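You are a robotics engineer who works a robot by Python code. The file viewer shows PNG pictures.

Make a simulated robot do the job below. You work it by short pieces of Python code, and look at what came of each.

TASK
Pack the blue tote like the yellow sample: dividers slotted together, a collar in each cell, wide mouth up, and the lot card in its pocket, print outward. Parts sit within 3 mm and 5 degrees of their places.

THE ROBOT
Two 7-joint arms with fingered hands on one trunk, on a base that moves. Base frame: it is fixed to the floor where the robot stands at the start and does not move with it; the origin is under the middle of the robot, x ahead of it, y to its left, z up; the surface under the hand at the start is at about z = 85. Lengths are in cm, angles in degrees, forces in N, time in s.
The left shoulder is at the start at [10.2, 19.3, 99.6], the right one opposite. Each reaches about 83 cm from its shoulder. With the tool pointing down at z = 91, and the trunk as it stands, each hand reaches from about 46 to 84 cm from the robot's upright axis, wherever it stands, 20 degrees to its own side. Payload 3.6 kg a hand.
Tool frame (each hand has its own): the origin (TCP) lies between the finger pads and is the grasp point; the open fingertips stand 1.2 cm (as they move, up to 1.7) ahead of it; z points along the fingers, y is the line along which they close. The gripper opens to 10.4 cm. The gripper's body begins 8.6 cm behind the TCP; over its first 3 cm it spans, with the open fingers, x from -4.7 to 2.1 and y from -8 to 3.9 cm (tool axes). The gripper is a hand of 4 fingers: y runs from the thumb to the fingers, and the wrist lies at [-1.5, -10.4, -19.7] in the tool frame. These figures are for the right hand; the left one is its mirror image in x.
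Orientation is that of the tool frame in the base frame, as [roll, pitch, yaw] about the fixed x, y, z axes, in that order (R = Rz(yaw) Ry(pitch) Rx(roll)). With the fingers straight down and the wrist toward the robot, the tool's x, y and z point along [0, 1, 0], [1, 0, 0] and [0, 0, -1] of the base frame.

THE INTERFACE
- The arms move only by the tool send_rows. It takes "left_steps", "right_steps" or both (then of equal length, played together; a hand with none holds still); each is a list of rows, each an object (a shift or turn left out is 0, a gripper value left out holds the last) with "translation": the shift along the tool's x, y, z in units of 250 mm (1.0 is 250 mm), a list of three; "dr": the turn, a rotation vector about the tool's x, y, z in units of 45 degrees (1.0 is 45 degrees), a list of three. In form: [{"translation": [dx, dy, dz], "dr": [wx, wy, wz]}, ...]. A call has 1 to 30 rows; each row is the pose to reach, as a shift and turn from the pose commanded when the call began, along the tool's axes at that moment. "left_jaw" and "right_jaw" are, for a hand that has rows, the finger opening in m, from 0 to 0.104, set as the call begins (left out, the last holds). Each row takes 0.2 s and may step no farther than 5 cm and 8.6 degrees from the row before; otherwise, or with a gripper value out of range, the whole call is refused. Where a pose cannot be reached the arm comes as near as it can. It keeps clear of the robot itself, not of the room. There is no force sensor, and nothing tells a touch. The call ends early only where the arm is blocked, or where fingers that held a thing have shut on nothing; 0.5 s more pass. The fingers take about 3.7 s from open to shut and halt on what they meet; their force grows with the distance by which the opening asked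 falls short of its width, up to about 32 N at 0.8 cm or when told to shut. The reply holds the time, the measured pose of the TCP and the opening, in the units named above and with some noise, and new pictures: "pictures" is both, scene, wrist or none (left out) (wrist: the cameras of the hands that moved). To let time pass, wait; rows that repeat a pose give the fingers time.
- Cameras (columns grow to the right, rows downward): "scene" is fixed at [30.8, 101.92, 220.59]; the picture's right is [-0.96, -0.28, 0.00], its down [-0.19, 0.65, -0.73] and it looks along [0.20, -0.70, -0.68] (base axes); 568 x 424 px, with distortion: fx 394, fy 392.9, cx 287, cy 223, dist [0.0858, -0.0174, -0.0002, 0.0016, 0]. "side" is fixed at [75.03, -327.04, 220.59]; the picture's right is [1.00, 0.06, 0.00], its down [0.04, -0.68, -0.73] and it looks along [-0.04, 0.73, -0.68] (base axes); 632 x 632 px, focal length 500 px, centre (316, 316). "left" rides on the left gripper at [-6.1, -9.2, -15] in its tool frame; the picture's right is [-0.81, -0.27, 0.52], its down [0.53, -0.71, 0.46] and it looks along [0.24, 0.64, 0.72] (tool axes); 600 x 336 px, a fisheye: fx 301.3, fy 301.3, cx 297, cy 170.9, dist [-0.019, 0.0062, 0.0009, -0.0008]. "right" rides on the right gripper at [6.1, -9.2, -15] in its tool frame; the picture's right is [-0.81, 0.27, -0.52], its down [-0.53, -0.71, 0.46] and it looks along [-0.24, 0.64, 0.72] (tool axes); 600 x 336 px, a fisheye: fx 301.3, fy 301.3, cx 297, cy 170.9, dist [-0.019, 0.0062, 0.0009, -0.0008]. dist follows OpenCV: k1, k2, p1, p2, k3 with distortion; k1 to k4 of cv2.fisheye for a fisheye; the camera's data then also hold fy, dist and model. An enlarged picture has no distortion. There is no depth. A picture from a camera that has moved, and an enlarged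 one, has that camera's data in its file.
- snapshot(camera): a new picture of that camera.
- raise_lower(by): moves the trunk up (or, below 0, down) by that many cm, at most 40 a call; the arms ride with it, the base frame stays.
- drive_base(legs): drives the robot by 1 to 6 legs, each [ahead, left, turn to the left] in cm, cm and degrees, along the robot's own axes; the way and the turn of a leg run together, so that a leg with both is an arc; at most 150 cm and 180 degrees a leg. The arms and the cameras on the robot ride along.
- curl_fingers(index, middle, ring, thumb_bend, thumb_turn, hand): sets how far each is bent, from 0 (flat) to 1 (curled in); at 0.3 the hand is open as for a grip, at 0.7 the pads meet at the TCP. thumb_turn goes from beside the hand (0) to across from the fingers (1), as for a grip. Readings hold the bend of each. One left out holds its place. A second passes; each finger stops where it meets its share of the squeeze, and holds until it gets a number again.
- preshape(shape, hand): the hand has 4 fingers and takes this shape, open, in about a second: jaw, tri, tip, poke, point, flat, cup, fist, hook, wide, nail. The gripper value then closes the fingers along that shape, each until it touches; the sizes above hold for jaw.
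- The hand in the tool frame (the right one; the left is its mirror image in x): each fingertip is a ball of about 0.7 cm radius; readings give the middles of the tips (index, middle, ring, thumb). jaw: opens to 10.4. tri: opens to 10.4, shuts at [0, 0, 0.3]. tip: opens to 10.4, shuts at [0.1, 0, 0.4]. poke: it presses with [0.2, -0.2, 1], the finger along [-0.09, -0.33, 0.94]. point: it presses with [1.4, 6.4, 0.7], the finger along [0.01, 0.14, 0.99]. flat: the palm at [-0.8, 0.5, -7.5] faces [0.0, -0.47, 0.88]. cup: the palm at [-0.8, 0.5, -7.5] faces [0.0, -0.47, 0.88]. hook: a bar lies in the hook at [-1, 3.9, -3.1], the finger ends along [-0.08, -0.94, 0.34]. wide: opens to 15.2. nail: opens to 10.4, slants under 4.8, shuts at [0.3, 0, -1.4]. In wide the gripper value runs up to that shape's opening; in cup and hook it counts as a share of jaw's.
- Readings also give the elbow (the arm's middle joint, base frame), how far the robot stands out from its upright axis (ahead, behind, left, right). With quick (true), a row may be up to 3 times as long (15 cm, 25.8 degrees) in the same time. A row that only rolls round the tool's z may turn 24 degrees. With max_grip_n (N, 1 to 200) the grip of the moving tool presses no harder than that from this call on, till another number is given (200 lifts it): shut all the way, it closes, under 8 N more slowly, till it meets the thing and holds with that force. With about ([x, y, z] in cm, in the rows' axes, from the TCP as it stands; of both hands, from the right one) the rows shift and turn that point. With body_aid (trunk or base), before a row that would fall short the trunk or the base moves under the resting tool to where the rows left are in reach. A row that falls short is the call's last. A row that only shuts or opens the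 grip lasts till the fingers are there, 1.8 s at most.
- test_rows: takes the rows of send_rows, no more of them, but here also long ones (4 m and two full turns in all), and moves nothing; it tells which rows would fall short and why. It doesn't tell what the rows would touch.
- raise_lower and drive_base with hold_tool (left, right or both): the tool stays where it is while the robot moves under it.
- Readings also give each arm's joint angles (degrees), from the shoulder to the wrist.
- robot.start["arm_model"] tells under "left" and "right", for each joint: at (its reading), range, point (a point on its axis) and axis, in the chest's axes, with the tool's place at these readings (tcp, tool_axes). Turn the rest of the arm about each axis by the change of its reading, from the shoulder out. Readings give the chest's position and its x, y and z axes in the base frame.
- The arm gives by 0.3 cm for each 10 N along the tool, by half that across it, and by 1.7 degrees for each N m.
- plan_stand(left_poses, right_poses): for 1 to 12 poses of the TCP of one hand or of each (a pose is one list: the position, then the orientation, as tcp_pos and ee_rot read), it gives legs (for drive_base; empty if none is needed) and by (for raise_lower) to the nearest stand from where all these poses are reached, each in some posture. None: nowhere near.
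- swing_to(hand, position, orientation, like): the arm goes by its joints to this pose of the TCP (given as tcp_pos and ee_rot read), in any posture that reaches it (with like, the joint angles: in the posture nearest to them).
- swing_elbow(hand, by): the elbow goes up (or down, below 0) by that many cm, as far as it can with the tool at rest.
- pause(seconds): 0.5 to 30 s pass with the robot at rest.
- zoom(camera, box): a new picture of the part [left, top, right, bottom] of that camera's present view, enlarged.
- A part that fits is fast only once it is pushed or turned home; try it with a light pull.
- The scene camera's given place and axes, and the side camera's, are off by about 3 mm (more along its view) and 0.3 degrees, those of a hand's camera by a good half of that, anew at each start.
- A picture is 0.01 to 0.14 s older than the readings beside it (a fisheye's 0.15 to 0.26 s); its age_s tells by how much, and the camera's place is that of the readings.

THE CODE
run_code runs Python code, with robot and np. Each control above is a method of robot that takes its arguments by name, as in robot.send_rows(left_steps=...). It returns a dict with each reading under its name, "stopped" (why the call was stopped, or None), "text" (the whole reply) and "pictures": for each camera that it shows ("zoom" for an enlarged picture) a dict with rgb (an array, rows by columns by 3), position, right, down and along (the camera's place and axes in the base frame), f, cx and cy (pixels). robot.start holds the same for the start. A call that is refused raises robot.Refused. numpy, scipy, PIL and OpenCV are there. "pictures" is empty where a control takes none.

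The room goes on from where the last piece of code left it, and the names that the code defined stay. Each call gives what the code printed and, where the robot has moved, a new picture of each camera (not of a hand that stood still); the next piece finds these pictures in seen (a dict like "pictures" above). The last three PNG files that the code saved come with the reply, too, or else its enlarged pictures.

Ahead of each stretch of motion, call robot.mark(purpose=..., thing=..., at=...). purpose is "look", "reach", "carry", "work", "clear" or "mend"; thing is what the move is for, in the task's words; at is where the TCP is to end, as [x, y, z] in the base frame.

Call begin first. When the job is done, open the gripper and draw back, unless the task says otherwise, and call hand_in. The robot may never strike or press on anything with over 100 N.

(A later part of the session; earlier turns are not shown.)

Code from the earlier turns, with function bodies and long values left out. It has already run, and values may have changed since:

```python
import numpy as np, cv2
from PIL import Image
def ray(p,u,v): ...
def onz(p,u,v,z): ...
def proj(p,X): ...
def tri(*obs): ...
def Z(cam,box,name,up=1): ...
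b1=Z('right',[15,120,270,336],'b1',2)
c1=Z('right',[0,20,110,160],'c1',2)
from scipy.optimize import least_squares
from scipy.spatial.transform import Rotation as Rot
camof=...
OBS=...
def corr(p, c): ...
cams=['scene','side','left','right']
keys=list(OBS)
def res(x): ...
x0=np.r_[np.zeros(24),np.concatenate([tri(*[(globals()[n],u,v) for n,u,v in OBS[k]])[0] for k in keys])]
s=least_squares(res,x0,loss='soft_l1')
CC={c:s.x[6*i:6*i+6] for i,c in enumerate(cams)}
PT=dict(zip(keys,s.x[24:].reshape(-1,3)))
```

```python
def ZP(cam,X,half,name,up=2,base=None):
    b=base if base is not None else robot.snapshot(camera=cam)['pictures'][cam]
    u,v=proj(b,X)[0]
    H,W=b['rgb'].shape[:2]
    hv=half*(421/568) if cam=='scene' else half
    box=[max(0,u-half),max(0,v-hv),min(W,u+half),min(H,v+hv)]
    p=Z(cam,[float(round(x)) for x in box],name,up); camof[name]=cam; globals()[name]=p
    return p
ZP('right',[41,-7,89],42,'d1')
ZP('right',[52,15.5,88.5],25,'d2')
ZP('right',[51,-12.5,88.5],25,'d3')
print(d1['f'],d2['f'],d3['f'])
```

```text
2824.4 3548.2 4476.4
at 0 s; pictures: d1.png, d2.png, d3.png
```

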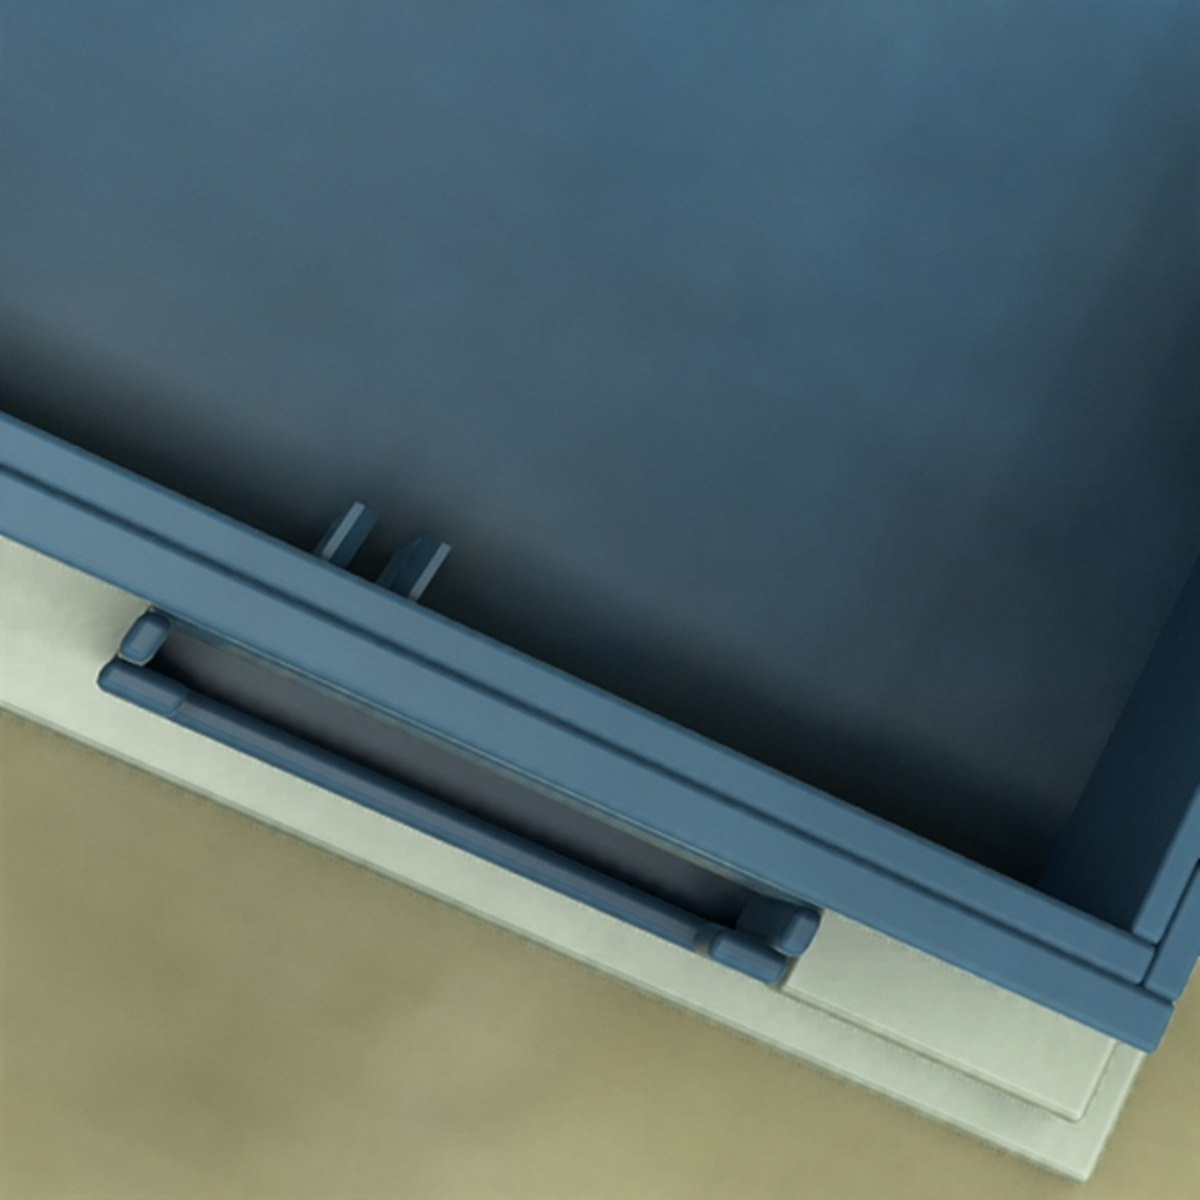

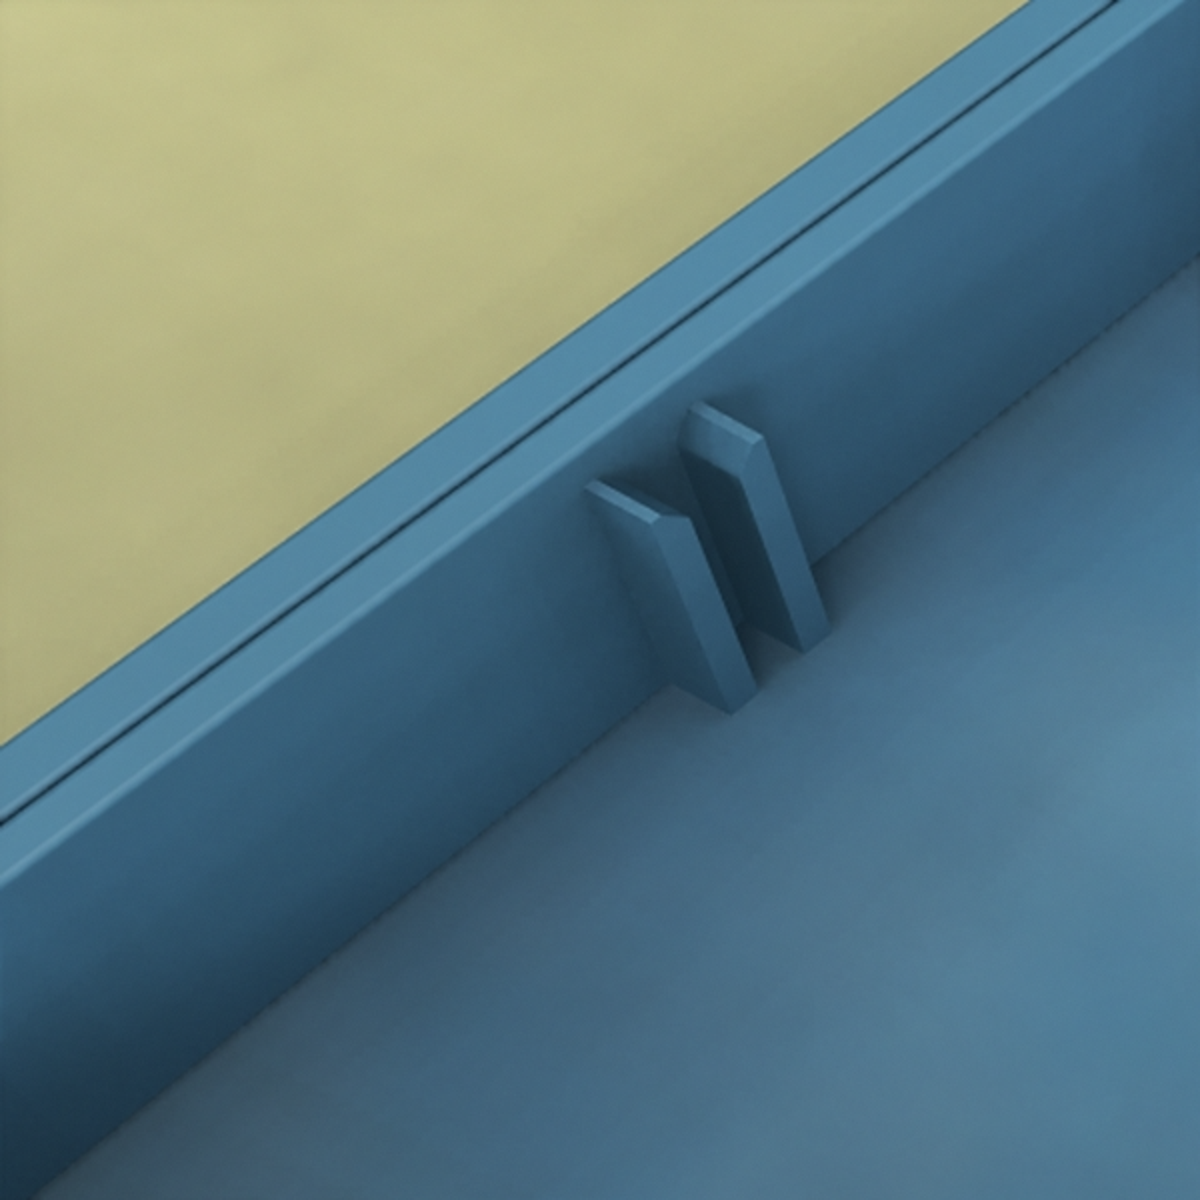

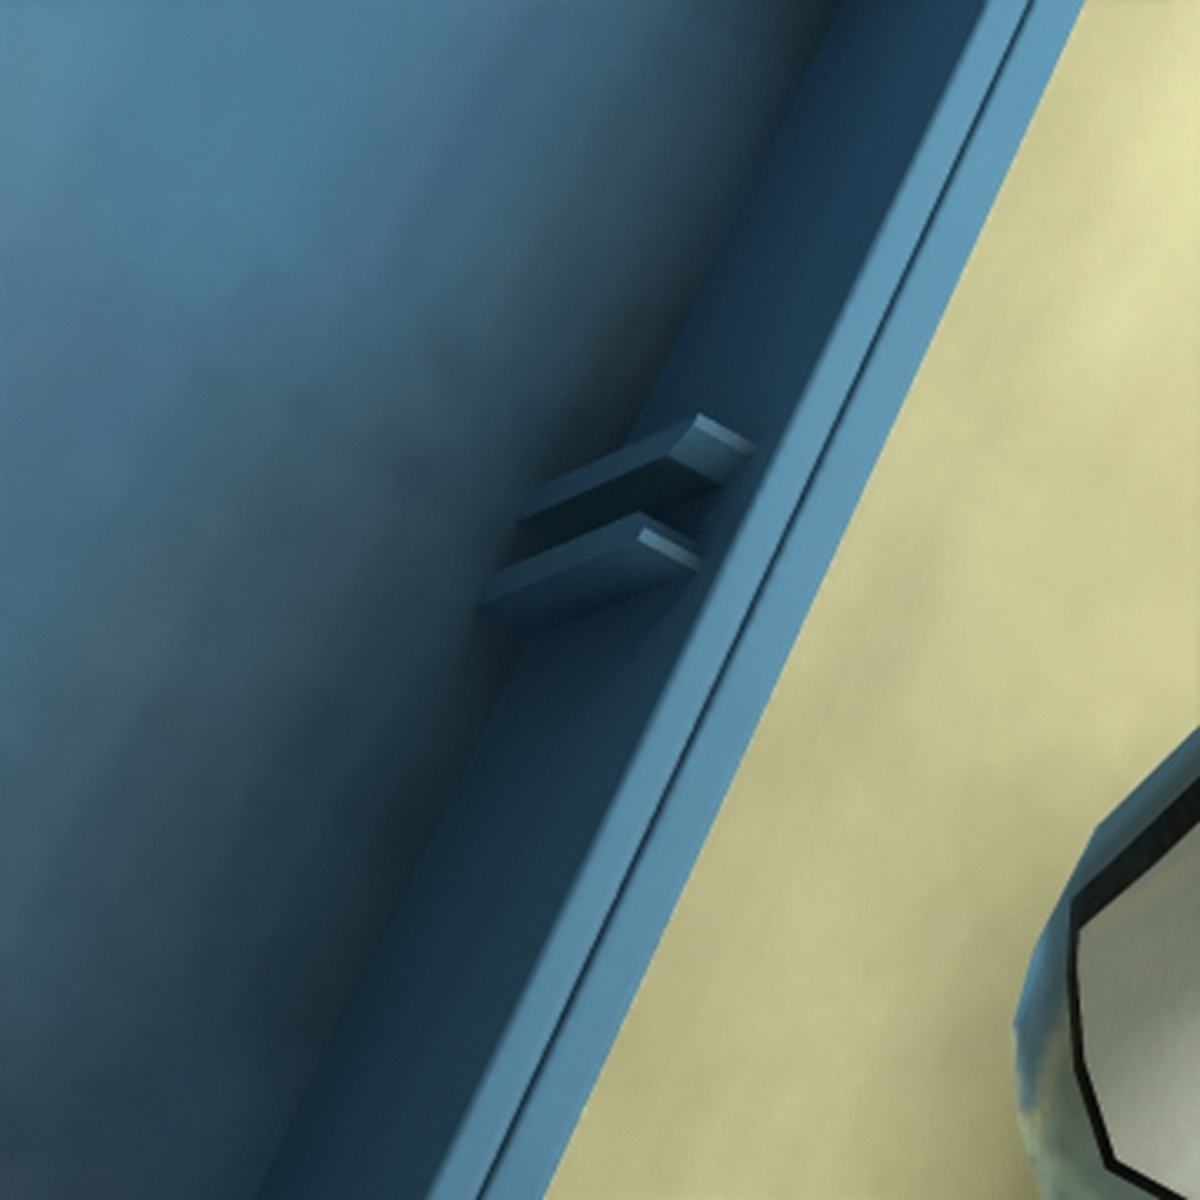

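```python
np.set_printoptions(precision=3,suppress=True)
for p in (b1,c1,d1,d2,d3): print(p['position'],p['along'],p['right'])
TC=(PT['FL']+PT['FR']+PT['NL']+PT['NR'])/4
ey=(PT['FL']+PT['NL']-PT['FR']-PT['NR'])/2; ex=(PT['FL']+PT['FR']-PT['NL']-PT['NR'])/2
print(TC,np.linalg.norm(ex),np.linalg.norm(ey),np.degrees(np.arctan2(ex[1],ex[0])),np.degrees(np.arctan2(-ey[0],ey[1])))
TY=-2.1
def Rz(a): return Rot.from_euler('z',a,degrees=True).as_matrix()
def toT(X): return Rz(-TY)@(np.array(X)-[TC[0],TC[1],0])
def frT(X): return np.array(X,float)@Rz(TY).T+[TC[0],TC[1],0]
def cp(n): return corr(globals()[n],CC[camof[n]])
def L(n,pts):
    for nm,u,v,z in pts: print(n,nm,toT(onz(cp(n),u,v,z)))
L('d2',[('outer',500,362+0,91.38),('outer',0,746,91.38),('outer',1030,0,91.38),('seam',0,823,91.38),('inner',0,890,91.38),('inner',1192,0,91.38),
 ('rib1 o',731,714,86.1),('rib1 i',757,691,86.1),('rib2 i',806,654,86.1),('rib2 o',831,632,86.1),('floor',668,686,86.1),('top1 o',650,525,90.6),('top1 i',661,516,90.6),('top2 i',752,446,90.6),('top2 o',763,438,90.6),('top1 w',585,487,90.6)])
L('d3',[('outer',1084,0,91.38),('seam',1032,0,91.38),('inner',988,0,91.38),('inner',424,1200,91.38),('rib1 o',477,608,86.1),('rib2 i',518,523,86.1),('floor',527,636,86.1),('top1 o',639,540,90.6),('top1 i',645,528,90.6),('top2 i',694,425,90.6),('top2 o',700,414,90.6),('w',697,571,90.6)])
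L('d1',[('inner',0,410,91.38),('seam',0,466,91.38),('outer',0,533,91.38),('corner',1155,1053,91.38),('in corner',1135,932,91.38),('sideL in',171,622,89.5),('sideL in2',147,665,89.5),('sideL out',118,652,89.5),('frontL out',97,686,89.5),('sideR in',793,902,89.5),('sideR in2',773,945,89.5),('sideR out',801,957,89.5),('frontR out',777,984,89.5),('frontR in',720,929,89.5),('back',460,761,87),])
ZP('side',[41,-7,89],20,'e1')
ZP('side',[76,-49,89],25,'e2')
ZP('scene',[41,-7,89],25,'e3')
```

```text
[ 40.51  -1.59 131.23] [ 0.645 -0.244 -0.725] [ 0.274 -0.811  0.517]
[ 40.51  -1.59 131.23] [ 0.645 -0.244 -0.725] [ 0.274 -0.811  0.517]
[ 40.51  -1.59 131.23] [ 0.645 -0.244 -0.725] [ 0.274 -0.811  0.517]
[ 40.51  -1.59 131.23] [ 0.645 -0.244 -0.725] [ 0.274 -0.811  0.517]
[ 40.51  -1.59 131.23] [ 0.645 -0.244 -0.725] [ 0.274 -0.811  0.517]
[51.648  1.464 91.378] 20.27641459886615 29.83903441216615 -2.0756405954028754 -2.0860678865763145
d2 outer [-0.106 15.109 91.38 ]
d2 outer [-4.518 14.965 91.38 ]
d2 outer [ 5.226 14.948 91.38 ]
d2 seam [-4.998 14.484 91.38 ]
d2 inner [-5.411 14.07  91.38 ]
d2 inner [ 6.084 14.025 91.38 ]
d2 rib1 o [-0.512 13.521 86.1  ]
d2 rib1 i [-0.213 13.533 86.1  ]
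d2 rib2 i [ 0.308 13.507 86.1  ]
d2 rib2 o [ 0.604 13.517 86.1  ]
d2 floor [-0.558 14.109 86.1  ]
d2 top1 o [-0.496 13.552 90.6  ]
d2 top1 i [-0.384 13.555 90.6  ]
d2 top2 i [ 0.526 13.551 90.6  ]
d2 top2 o [ 0.635 13.547 90.6  ]
d2 top1 w [-0.476 14.158 90.6  ]
d3 outer [  5.271 -14.889  91.38 ]
d3 seam [  5.019 -14.429  91.38 ]
d3 inner [  4.808 -14.044  91.38 ]
d3 inner [ -5.588 -14.035  91.38 ]
d3 rib1 o [ -0.5   -13.487  86.1  ]
d3 rib2 i [  0.308 -13.472  86.1  ]
d3 floor [ -0.509 -14.035  86.1  ]
d3 top1 o [ -0.487 -13.481  90.6  ]
d3 top1 i [ -0.38  -13.483  90.6  ]
d3 top2 i [  0.543 -13.476  90.6  ]
d3 top2 o [  0.646 -13.482  90.6  ]
d3 w [ -0.483 -14.066  90.6  ]
d1 inner [-9.266 -0.616 91.38 ]
d1 seam [-9.679 -0.959 91.38 ]
d1 outer [-10.167  -1.363  91.38 ]
d1 corner [-10.147 -14.9    91.38 ]
d1 in corner [ -9.243 -14.086  91.38 ]
d1 sideL in [-10.215  -3.272  89.5  ]
d1 sideL in2 [-10.623  -3.326  89.5  ]
d1 sideL out [-10.623  -2.998  89.5  ]
d1 frontL out [-10.947  -3.026  89.5  ]
d1 sideR in [-10.208 -10.762  89.5  ]
d1 sideR in2 [-10.624 -10.795  89.5  ]
d1 sideR out [-10.62  -11.145  89.5  ]
d1 frontR out [-10.919 -11.048  89.5  ]
d1 frontR in [-10.685 -10.174  89.5  ]
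d1 back [-10.236  -6.908  87.   ]
at 0 s; pictures: e1.png, e2.png, e3.png
```

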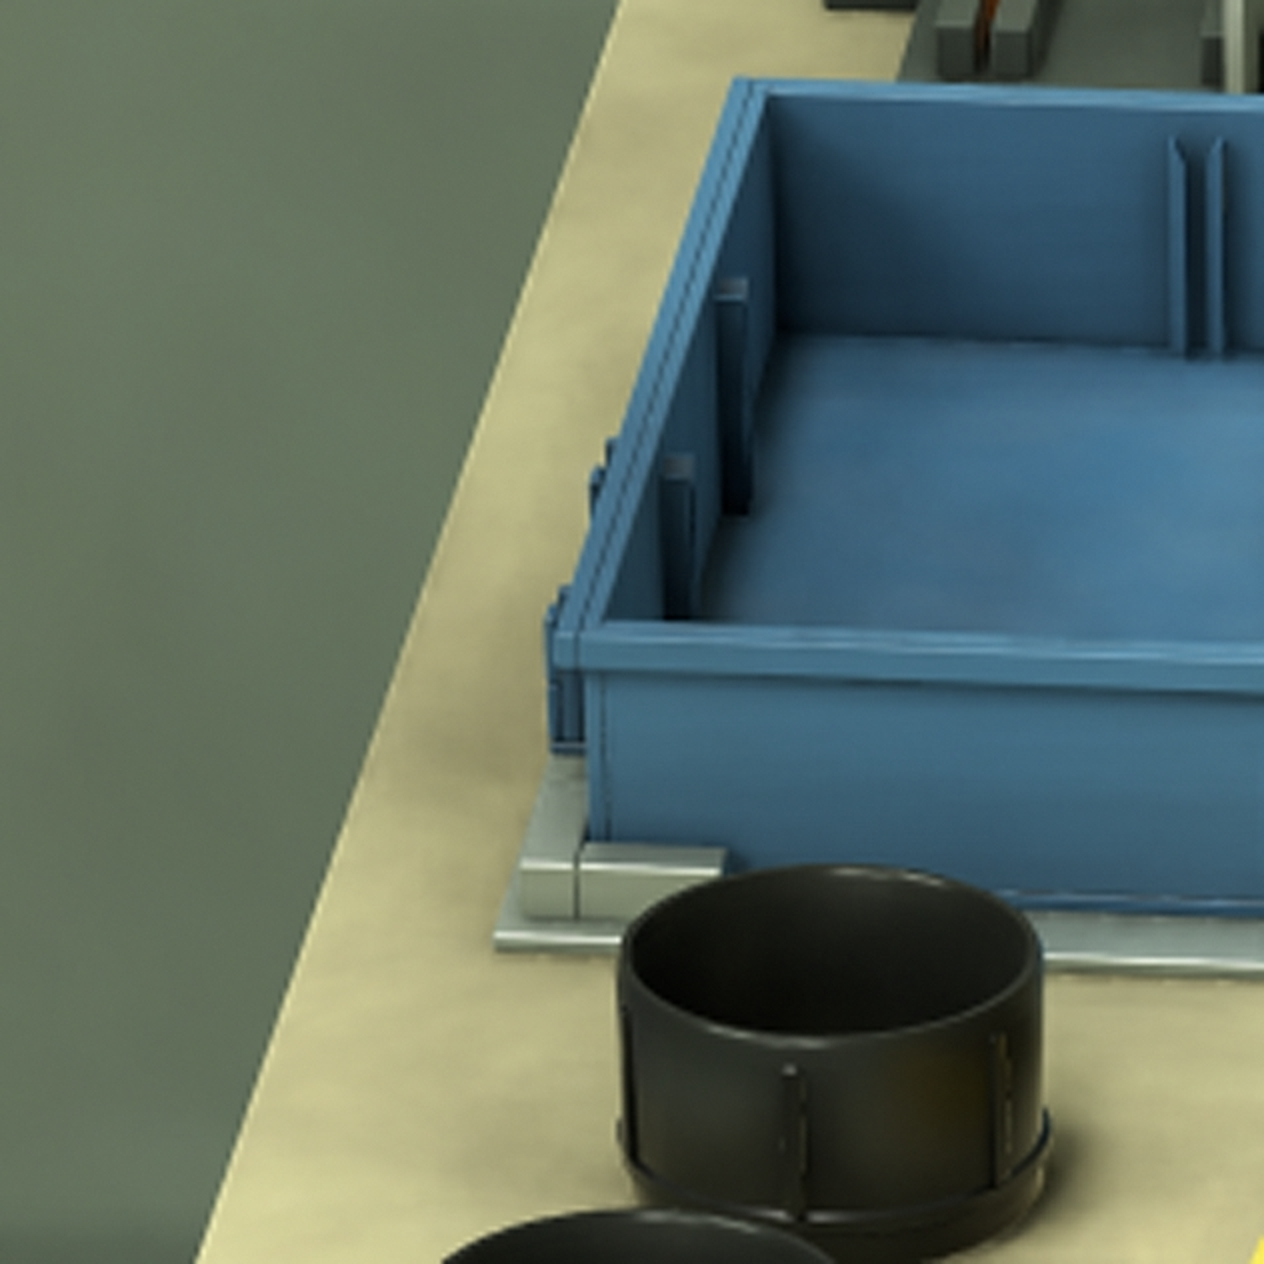

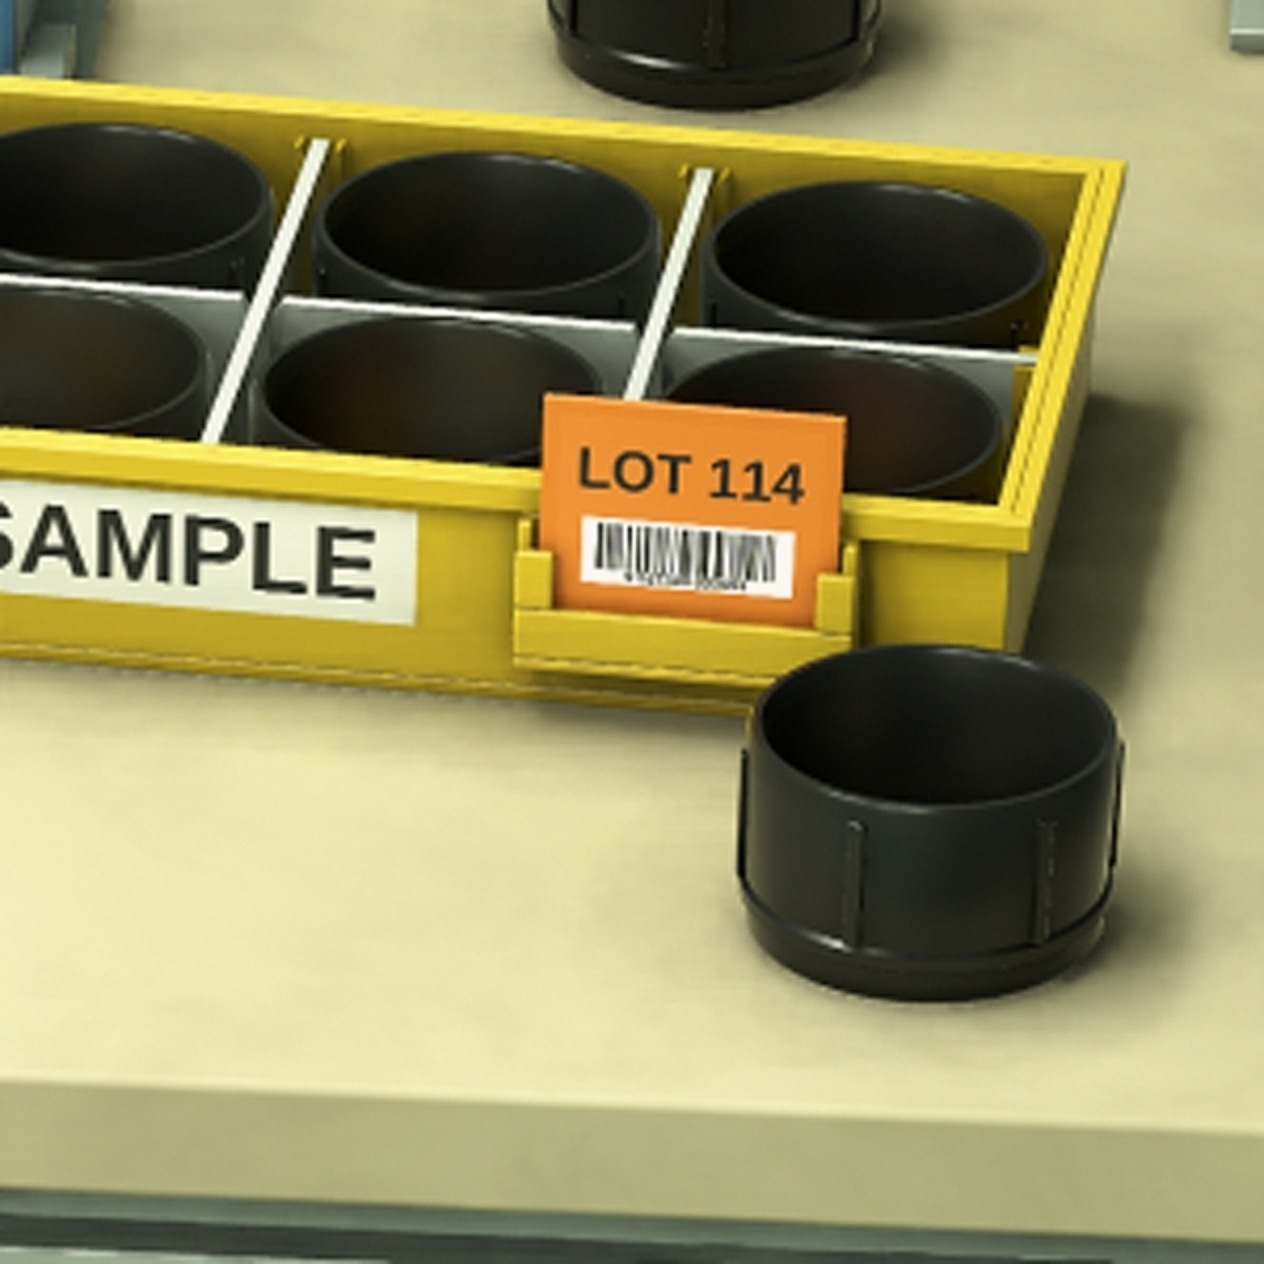

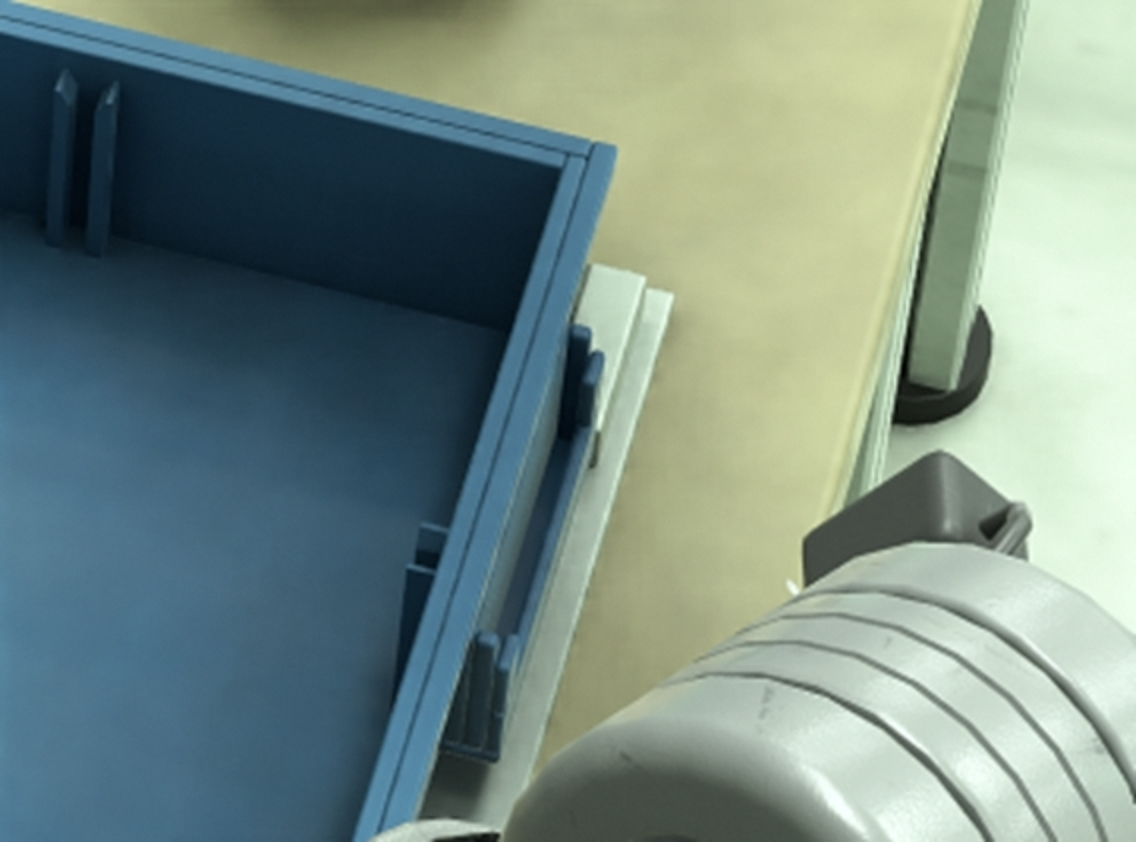

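```python
from scipy.ndimage import map_coordinates, gaussian_filter
col0={1:(945,276),2:(875,391),3:(871,513),4:(268,639),5:(194,774),6:(973,922)}
COL={k:onz(cp('a3'),u,v,90.2) for k,(u,v) in col0.items()}
print(COL)
print(tri((cp('a3'),945,276),(cp('a2'),358,656)),tri((cp('a3'),875,391),(cp('a2'),588,370)),tri((cp('a3'),871,513),(cp('a2'),711,116)),tri((cp('a3'),973,922),(cp('a1'),413,145)))
S0={c:robot.snapshot(camera=c)['pictures'][c] for c in cams}
def zq(cam,X,half,base=None):
    b=base if base is not None else robot.snapshot(camera=cam)['pictures'][cam]
    u,v=proj(corr(b,CC[cam]),X)[0]
    H,W=b['rgb'].shape[:2]
    hv=half*(421/568) if cam=='scene' else half
    box=[max(0,u-half),max(0,v-hv),min(W,u+half),min(H,v+hv)]
    p=robot.zoom(camera=cam,box=[float(round(x)) for x in box])['pictures']['zoom'];p['cam']=cam
    return p
def C(p): return corr(p,CC[p['cam']])
CZ={}
for k in COL:
    CZ[k]=[zq('scene',COL[k]-[0,0,2],24,S0['scene']),zq('side',COL[k]-[0,0,2],14,S0['side'])]
    if k<=3: CZ[k]+=[zq('right',COL[k]-[0,0,2],36,S0['right']),zq('left',COL[k]-[0,0,2],36,S0['left'])]
def circ(c,r,z,n=72):
    a=np.linspace(0,2*np.pi,n,endpoint=False)
    return np.stack([c[0]+r*np.cos(a),c[1]+r*np.sin(a),np.full(n,z)],1)
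def draw(p,polys,up=1,col=(255,0,0),closed=False,gain=1.0,im=None,corrd=True):
    if im is None:
        im=p['rgb']
        if gain!=1: im=(255*(im/255.)**(1/gain)).astype(np.uint8)
        im=cv2.resize(im,None,fx=up,fy=up,interpolation=cv2.INTER_CUBIC).copy()
    q=C(p) if corrd else p
    for P in polys:
        uv=(proj(q,P)*up-0.5)*16
        if np.abs(uv).max()<1e7: cv2.polylines(im,[uv.round().astype(np.int32)],closed,col,1,cv2.LINE_AA,4)
    return im
def tile(ims,n,w=400):
    ims=[cv2.resize(i,(w,int(i.shape[0]*w/i.shape[1])),interpolation=cv2.INTER_AREA) if i.shape[1]!=w else i for i in ims]
    h=max(i.shape[0] for i in ims)
    ims=[np.pad(i,((0,h-i.shape[0]),(0,0),(0,0))) for i in ims]
    while len(ims)%n: ims.append(np.zeros_like(ims[0]))
    return np.vstack([np.hstack(ims[i:i+n]) for i in range(0,len(ims),n)])
def save(im,n): Image.fromarray(im).save(n+'.png')
save(tile([draw(p,[circ(COL[k],3.95,90.2),circ(COL[k],3.9,85.5)],closed=True,gain=1.6) for k in COL for p in CZ[k]],4),'t1')
```

```text
{1: array([82.5  , 26.813, 90.2  ]), 2: array([78.575,  9.518, 90.2  ]), 3: array([78.469, -7.312, 90.2  ]), 4: array([ 47.494, -25.127,  90.2  ]), 5: array([ 45.107, -41.271,  90.2  ]), 6: array([ 83.664, -55.397,  90.2  ])}
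(array([82.47, 26.53, 90.29]), [0.03, 0.03]) (array([78.54,  9.25, 90.29]), [0.04, 0.04]) (array([78.43, -7.38, 90.22]), [0.04, 0.04]) (array([ 83.62, -55.46,  90.22]), [0.05, 0.05])
at 0 s; pictures: t1.png
```

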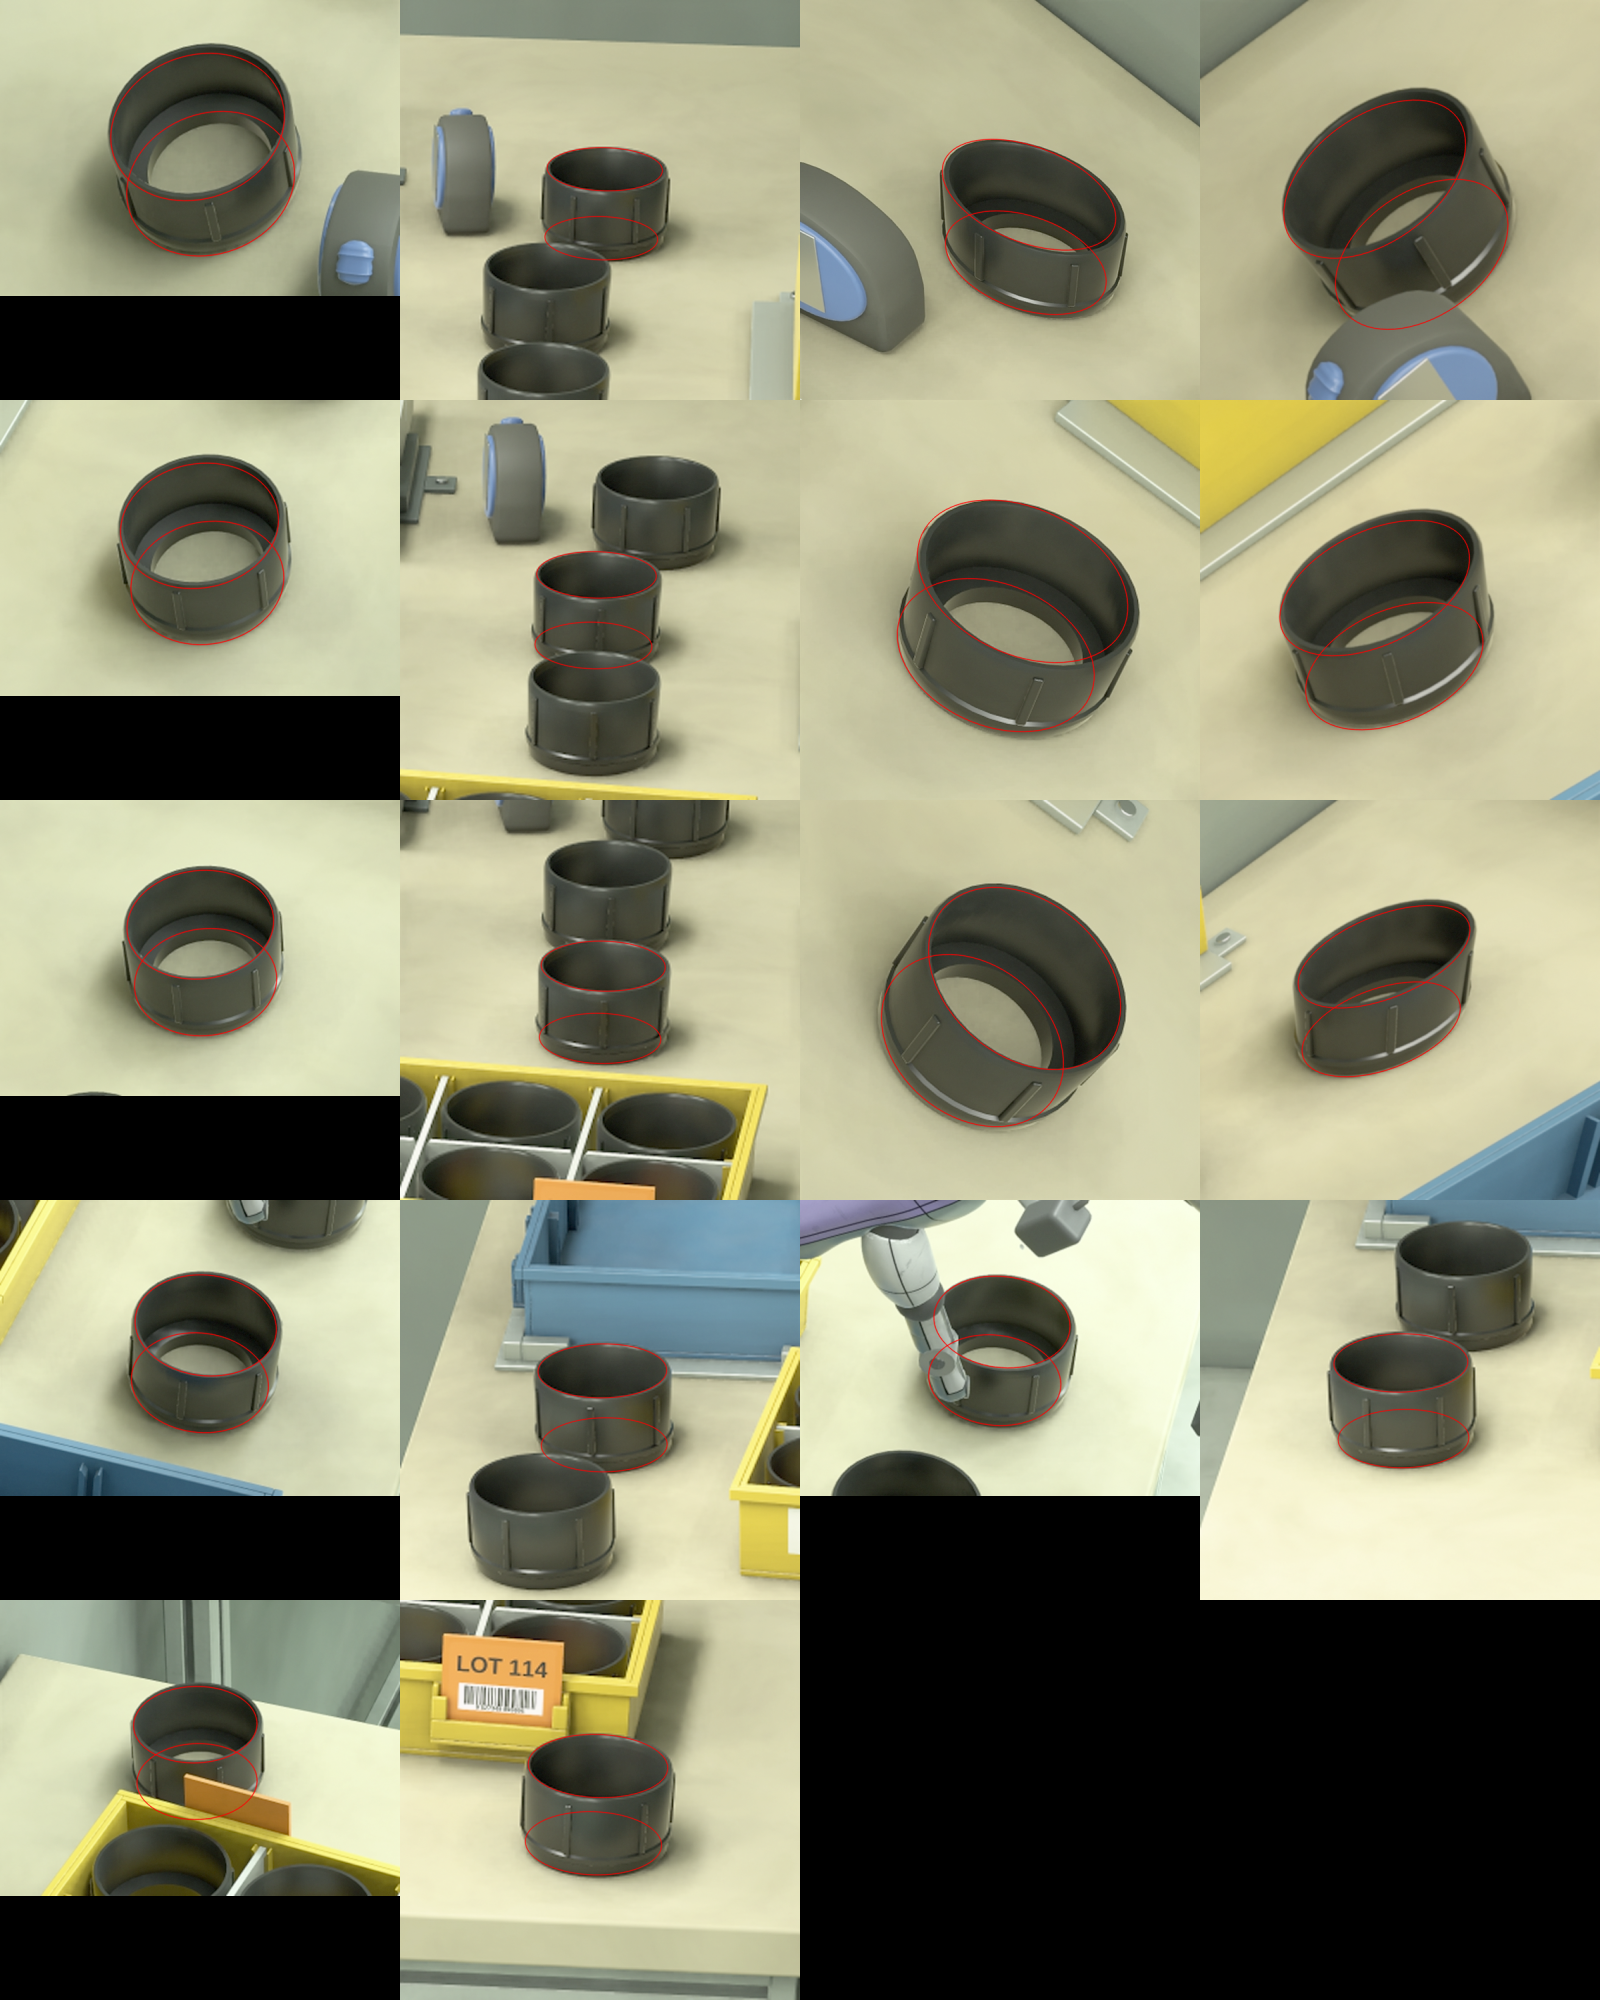

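```python
AM=robot.start['arm_model']
R0=np.array([[0,1,0],[1,0,0],[0,0,-1.]])
def RT(yaw): return Rz(yaw)@R0     # yaw: heading of tool y in base frame
def rpy(R): return Rot.from_matrix(R).as_euler('xyz',degrees=True)
def Rm(e): return Rot.from_euler('xyz',e,degrees=True).as_matrix()
def pose(p,yaw): return [float(x) for x in list(p)+list(rpy(RT(yaw)))]
def rv(a,t):
    a=np.asarray(a);K=np.array([[0,-a[2],a[1]],[a[2],0,-a[0]],[-a[1],a[0],0]]);return np.eye(3)+np.sin(t)*K+(1-np.cos(t))*K@K
def fk(h,q,st):
    m=AM[h];R=np.eye(3);t=np.zeros(3);pts=[]
    for i in range(7):
        a=np.array(m['axis'][i]);a=a/np.linalg.norm(a);p=np.array(m['point'][i])
        pts.append(R@p+t)
        Ri=rv(a,np.radians(q[i]-m['at'][i]));ti=p-Ri@p
        t=R@ti+t;R=R@Ri
    Cm=np.array(st['chest axes']).T;c=np.array(st['chest position'])
    return Cm@(R@np.array(m['tcp'])+t)+c,Cm@R@np.array(m['tool_axes']).T,np.array(pts)@Cm.T+c
st=robot.start
print(fk('left',st['left_joint angles'],st))
def ps(**k):
    r=robot.plan_stand(**k);return r['text'][:300]
LP={'L grasp':pose([64.5,37,89.7],-2),'L place':pose([51.65,1.5,90],-2),'L hover':pose([51.65,1.5,98],-2),
'S1 grasp':pose([58.5,39.5,89.7],-2),'S2 grasp':pose([52.5,39.5,89.7],-2),
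'S- place':pose([54,-3.4,90],-92),'S+ place':pose([54,6.1,90],-92),'S- hover':pose([54,-3.4,98],-92),
'card g':pose([46.4,37.6,91.3],-2),'card p':pose([41,-5.2,92],-2),'card h':pose([41,-5.2,99],-2),
'C1':pose([79.7,29.3,90],-45),'C1b':pose([78.5,26.5,90],0),'C2':pose([75.7,12,90],-45)}
for k,v in LP.items(): print(k,ps(left_poses=[v]))
RP={'C3':pose([74.4,-7.4,90],0),'C3b':pose([75.6,-10.2,90],45),'C4':pose([44.7,-27.9,90],45),'C5':pose([42.3,-44,90],45),'C5b':pose([41,-41.3,90],0),'C6':pose([80,-53.7,90],-25),
'cellNR':pose([43.8,-10.6,90.5],43),'cellFR':pose([53.3,-11,90.5],43),'cellNM':pose([44.1,-1.1,90.5],43)}
for k,v in RP.items(): print(k,ps(right_poses=[v]))
```

```text
(array([ 42.817,  34.078, 113.799]), array([[-0.   ,  1.   , -0.   ],
       [ 1.   ,  0.   , -0.001],
       [-0.001, -0.   , -1.   ]]), array([[ 10.133,  12.46 ,  99.645],
       [ 10.133,  19.26 ,  99.645],
       [ 13.063,  27.881, 101.842],
       [ 21.065,  46.955, 109.423],
       [ 25.417,  45.021, 117.83 ],
       [ 32.378,  35.591, 133.523],
       [ 35.693,  35.588, 129.129]]))
L grasp legs: [[0.0, 7.5, 0.0]]
by: 0.0
L place legs: []
by: 0.0
L hover legs: []
by: 0.0
S1 grasp legs: []
by: 0.0
S2 grasp legs: []
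by: 0.0
S- place legs: []
by: 0.0
S+ place legs: []
by: 0.0
S- hover legs: [[7.5, 0.0, 0.0]]
by: 0.0
card g legs: []
by: 0.0
card p legs: []
by: 0.0
card h legs: []
by: 10.0
C1 legs: [[22.5, 0.0, 0.0]]
by: 0.0
C1b legs: [[15.0, 0.0, 0.0]]
by: 0.0
C2 legs: [[15.0, 0.0, 0.0]]
by: 0.0
C3 legs: [[7.5, 0.0, 0.0]]
by: 0.0
C3b legs: [[15.0, 0.0, 0.0]]
by: 0.0
C4 legs: []
by: 0.0
C5 legs: []
by: 0.0
C5b legs: []
by: 0.0
C6 legs: [[22.5, -7.5, 0.0]]
by: 0.0
cellNR legs: []
by: 0.0
cellFR legs: []
by: 0.0
cellNM legs: []
by: 0.0
at 0 s; pictures: scene, side
```

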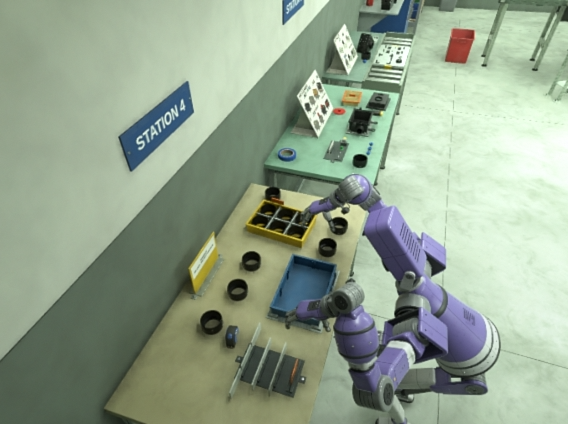

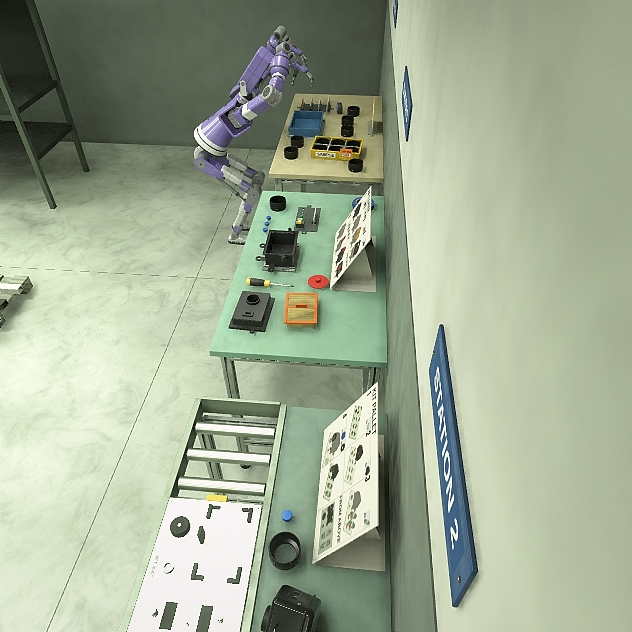

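```python
f1=Z('side',[170,15,400,255],'f1',2)
def ik(h,p,R,st,q0,w=0.02,mar=3):
    rg=np.array(AM[h]['range']);lo=rg[:,0]+mar;hi=rg[:,1]-mar
    q0=np.clip(q0,lo+1e-3,hi-1e-3)
    def f(q):
        P,Rr,_=fk(h,q,st)
        return np.r_[P-p,np.degrees(Rot.from_matrix(Rr.T@R).as_rotvec())*0.5,w*0.1*(q-q0)]
    s=least_squares(f,q0,bounds=(lo,hi),max_nfev=60)
    return s.x,np.linalg.norm(s.fun[:3]),np.linalg.norm(s.fun[3:6])*2
def shifted(st,dx,dy,dz=0,yaw=0):
    s=dict(st);s['chest position']=Rz(yaw)@np.array(st['chest position'])+[dx,dy,dz];s['chest axes']=np.array(st['chest axes'])@Rz(yaw).T;return s
def chk(h,PP,st,q=None):
    q=np.array(st[h+'_joint angles']) if q is None else q
    for k,v in PP.items():
        q,e,er=ik(h,np.array(v[:3]),Rm(v[3:]),st,q)
        pts=fk(h,q,st)[2]
        print(f'{k:10s}',np.round(q),f'{e:.2f} {er:.2f}','elbow',np.round(pts[3]),'d %.1f'%np.linalg.norm(pts[5]-pts[1]))
for d in [(0,0),(12,0)]:
    print(d);chk('left',LP,shifted(st,*d));chk('right',RP,shifted(st,*d))
```

```text
(0, 0)
L grasp    [133.  62. -79.  82.  79. -70.  18.] 0.00 0.00 elbow [ 27.  46. 102.] d 49.1
L place    [138.  29. -81. 117.  67. -95.  83.] 0.00 0.00 elbow [ 38.  32. 105.] d 36.4
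L hover    [ 146.   27.  -75.  110.   76. -100.   78.] 0.00 0.00 elbow [ 38.  31. 109.] d 39.4
S1 grasp   [133.  74. -78.  95.  81. -71.  19.] 0.00 0.00 elbow [ 21.  49. 101.] d 45.0
S2 grasp   [133.  84. -77. 108.  82. -72.  22.] 0.00 0.00 elbow [ 16.  50. 101.] d 40.1
S- place   [127.  23. -70.  84. 106. -78. -30.] 0.00 0.00 elbow [ 40.  29. 100.] d 48.4
S+ place   [125.  37. -67.  89. 110. -82. -38.] 0.00 0.00 elbow [37. 36. 99.] d 46.9
S- hover   [136.  20. -67.  77. 111. -85. -30.] 0.00 0.00 elbow [ 40.  27. 105.] d 50.7
card g     [133.  93. -72. 121.  85. -77.  27.] 0.00 0.00 elbow [ 11.  51. 101.] d 34.8
card p     [ 148.   15.  -81.  125.   79. -102.  107.] 0.00 0.00 elbow [ 39.  24. 111.] d 32.8
card h     [ 154.   15.  -74.  118.   86. -105.  100.] 0.00 0.00 elbow [ 37.  24. 114.] d 36.0
C1         [133.  19. -38.  11.  68. -76. -57.] 3.98 6.15 elbow [ 40.  28. 104.] d 60.3
C1b        [137.  10. -49.   5.  53. -66.  -7.] 0.49 0.73 elbow [ 41.  23. 106.] d 60.2
C2         [131.   8. -42.  20.  66. -78. -38.] 0.00 0.00 elbow [ 41.  21. 103.] d 60.1
C3         [134.  16. -80.  56.  65. -74.  41.] 0.00 0.00 elbow [ 41. -25. 103.] d 55.7
C3b        [133.   9. -62.  23.  85. -74. -34.] 0.01 0.01 elbow [ 41. -22. 104.] d 60.0
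C4         [125.  87. -67. 121. 106. -71.  -9.] 0.00 0.00 elbow [ 15. -50. 101.] d 34.5
C5         [126.  98. -70. 100. 118. -80. -41.] 0.00 0.00 elbow [  9. -51. 101.] d 43.3
C5b        [127. 106. -68. 125.  90. -72.  21.] 0.00 0.00 elbow [  4. -50. 101.] d 32.8
C6         [135.  32. -73.  11.  67. -55.   4.] 5.32 7.37 elbow [ 38. -34. 104.] d 60.3
cellNR     [135.  61. -74. 134.  88. -72.  34.] 0.00 0.00 elbow [ 28. -45. 103.] d 29.1
cellFR     [133.  53. -76. 113.  88. -70.  20.] 0.00 0.00 elbow [ 31. -42. 102.] d 38.1
cellNM     [137.  41. -76. 129.  80. -76.  49.] 0.00 0.00 elbow [ 35. -38. 104.] d 31.0
(12, 0)
L grasp    [140.  83. -84. 111.  81. -73.  28.] 0.00 0.00 elbow [ 29.  50. 101.] d 38.8
L place    [151.  28. -86. 138.  80. -97. 108.] 0.00 0.00 elbow [ 49.  31. 111.] d 26.8
L hover    [ 158.   28.  -77.  130.   91. -100.   99.] 0.00 0.00 elbow [ 47.  32. 115.] d 30.8
S1 grasp   [148.  95. -89. 119.  84. -75.  23.] 0.00 0.00 elbow [ 22.  51. 100.] d 35.5
S2 grasp   [150. 105. -86. 129.  87. -78.  22.] 0.00 0.00 elbow [17. 50. 98.] d 31.4
S- place   [135.  34. -79. 115. 108. -65. -11.] 0.00 0.00 elbow [ 49.  34. 104.] d 37.3
S+ place   [133.  51. -75. 120. 115. -70. -22.] 0.00 0.00 elbow [ 44.  42. 102.] d 35.3
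S- hover   [144.  32. -74. 108. 118. -72. -11.] 0.00 0.00 elbow [ 49.  33. 108.] d 40.2
card g     [145. 114. -74. 138.  95. -82.  23.] 0.00 0.00 elbow [12. 49. 98.] d 27.0
card p     [167.   6. -80. 138.  98. -94. 131.] 0.00 0.00 elbow [ 46.  20. 120.] d 27.0
card h     [ 167.    9.  -69.  130.  105. -104.  122.] 0.00 0.00 elbow [ 46.  21. 120.] d 30.8
C1         [129.  46. -68.  58.  98. -78. -34.] 0.00 0.00 elbow [ 46.  40. 101.] d 55.4
C1b        [127.  50. -69.  86.  67. -79.  34.] 0.00 0.00 elbow [ 44.  41. 100.] d 47.8
C2         [124.  39. -64.  85.  85. -76.  -1.] 0.00 0.00 elbow [48. 37. 99.] d 48.3
C3         [133.  32. -79.  97.  63. -87.  63.] 0.00 0.00 elbow [ 50. -33. 103.] d 44.3
C3b        [125.  37. -66.  85.  85. -74.   1.] 0.00 0.00 elbow [ 49. -36.  99.] d 48.2
C4         [136. 108. -71. 141. 116. -72. -10.] 0.00 0.00 elbow [ 15. -50. 100.] d 25.6
C5         [139. 118. -76. 115. 122. -87. -43.] 0.00 0.00 elbow [ 10. -48.  98.] d 37.3
C5b        [139. 130. -70. 138. 100. -78.  10.] 0.00 0.00 elbow [  5. -45.  97.] d 27.0
C6         [138.  53. -85.  43.  75. -67.  15.] 0.00 0.00 elbow [ 43. -42. 103.] d 58.0
cellNR     [167.  63. -96. 141. 107. -67.  37.] 4.66 6.86 elbow [ 35. -46. 110.] d 25.6
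cellFR     [ 161.   64. -101.  139.   93.  -61.   36.] 0.00 0.00 elbow [ 36. -46. 108.] d 26.7
cellNM     [167.  37. -95. 141.  95. -62.  66.] 2.80 4.34 elbow [ 43. -36. 116.] d 25.6
at 0 s; pictures: f1.png
```

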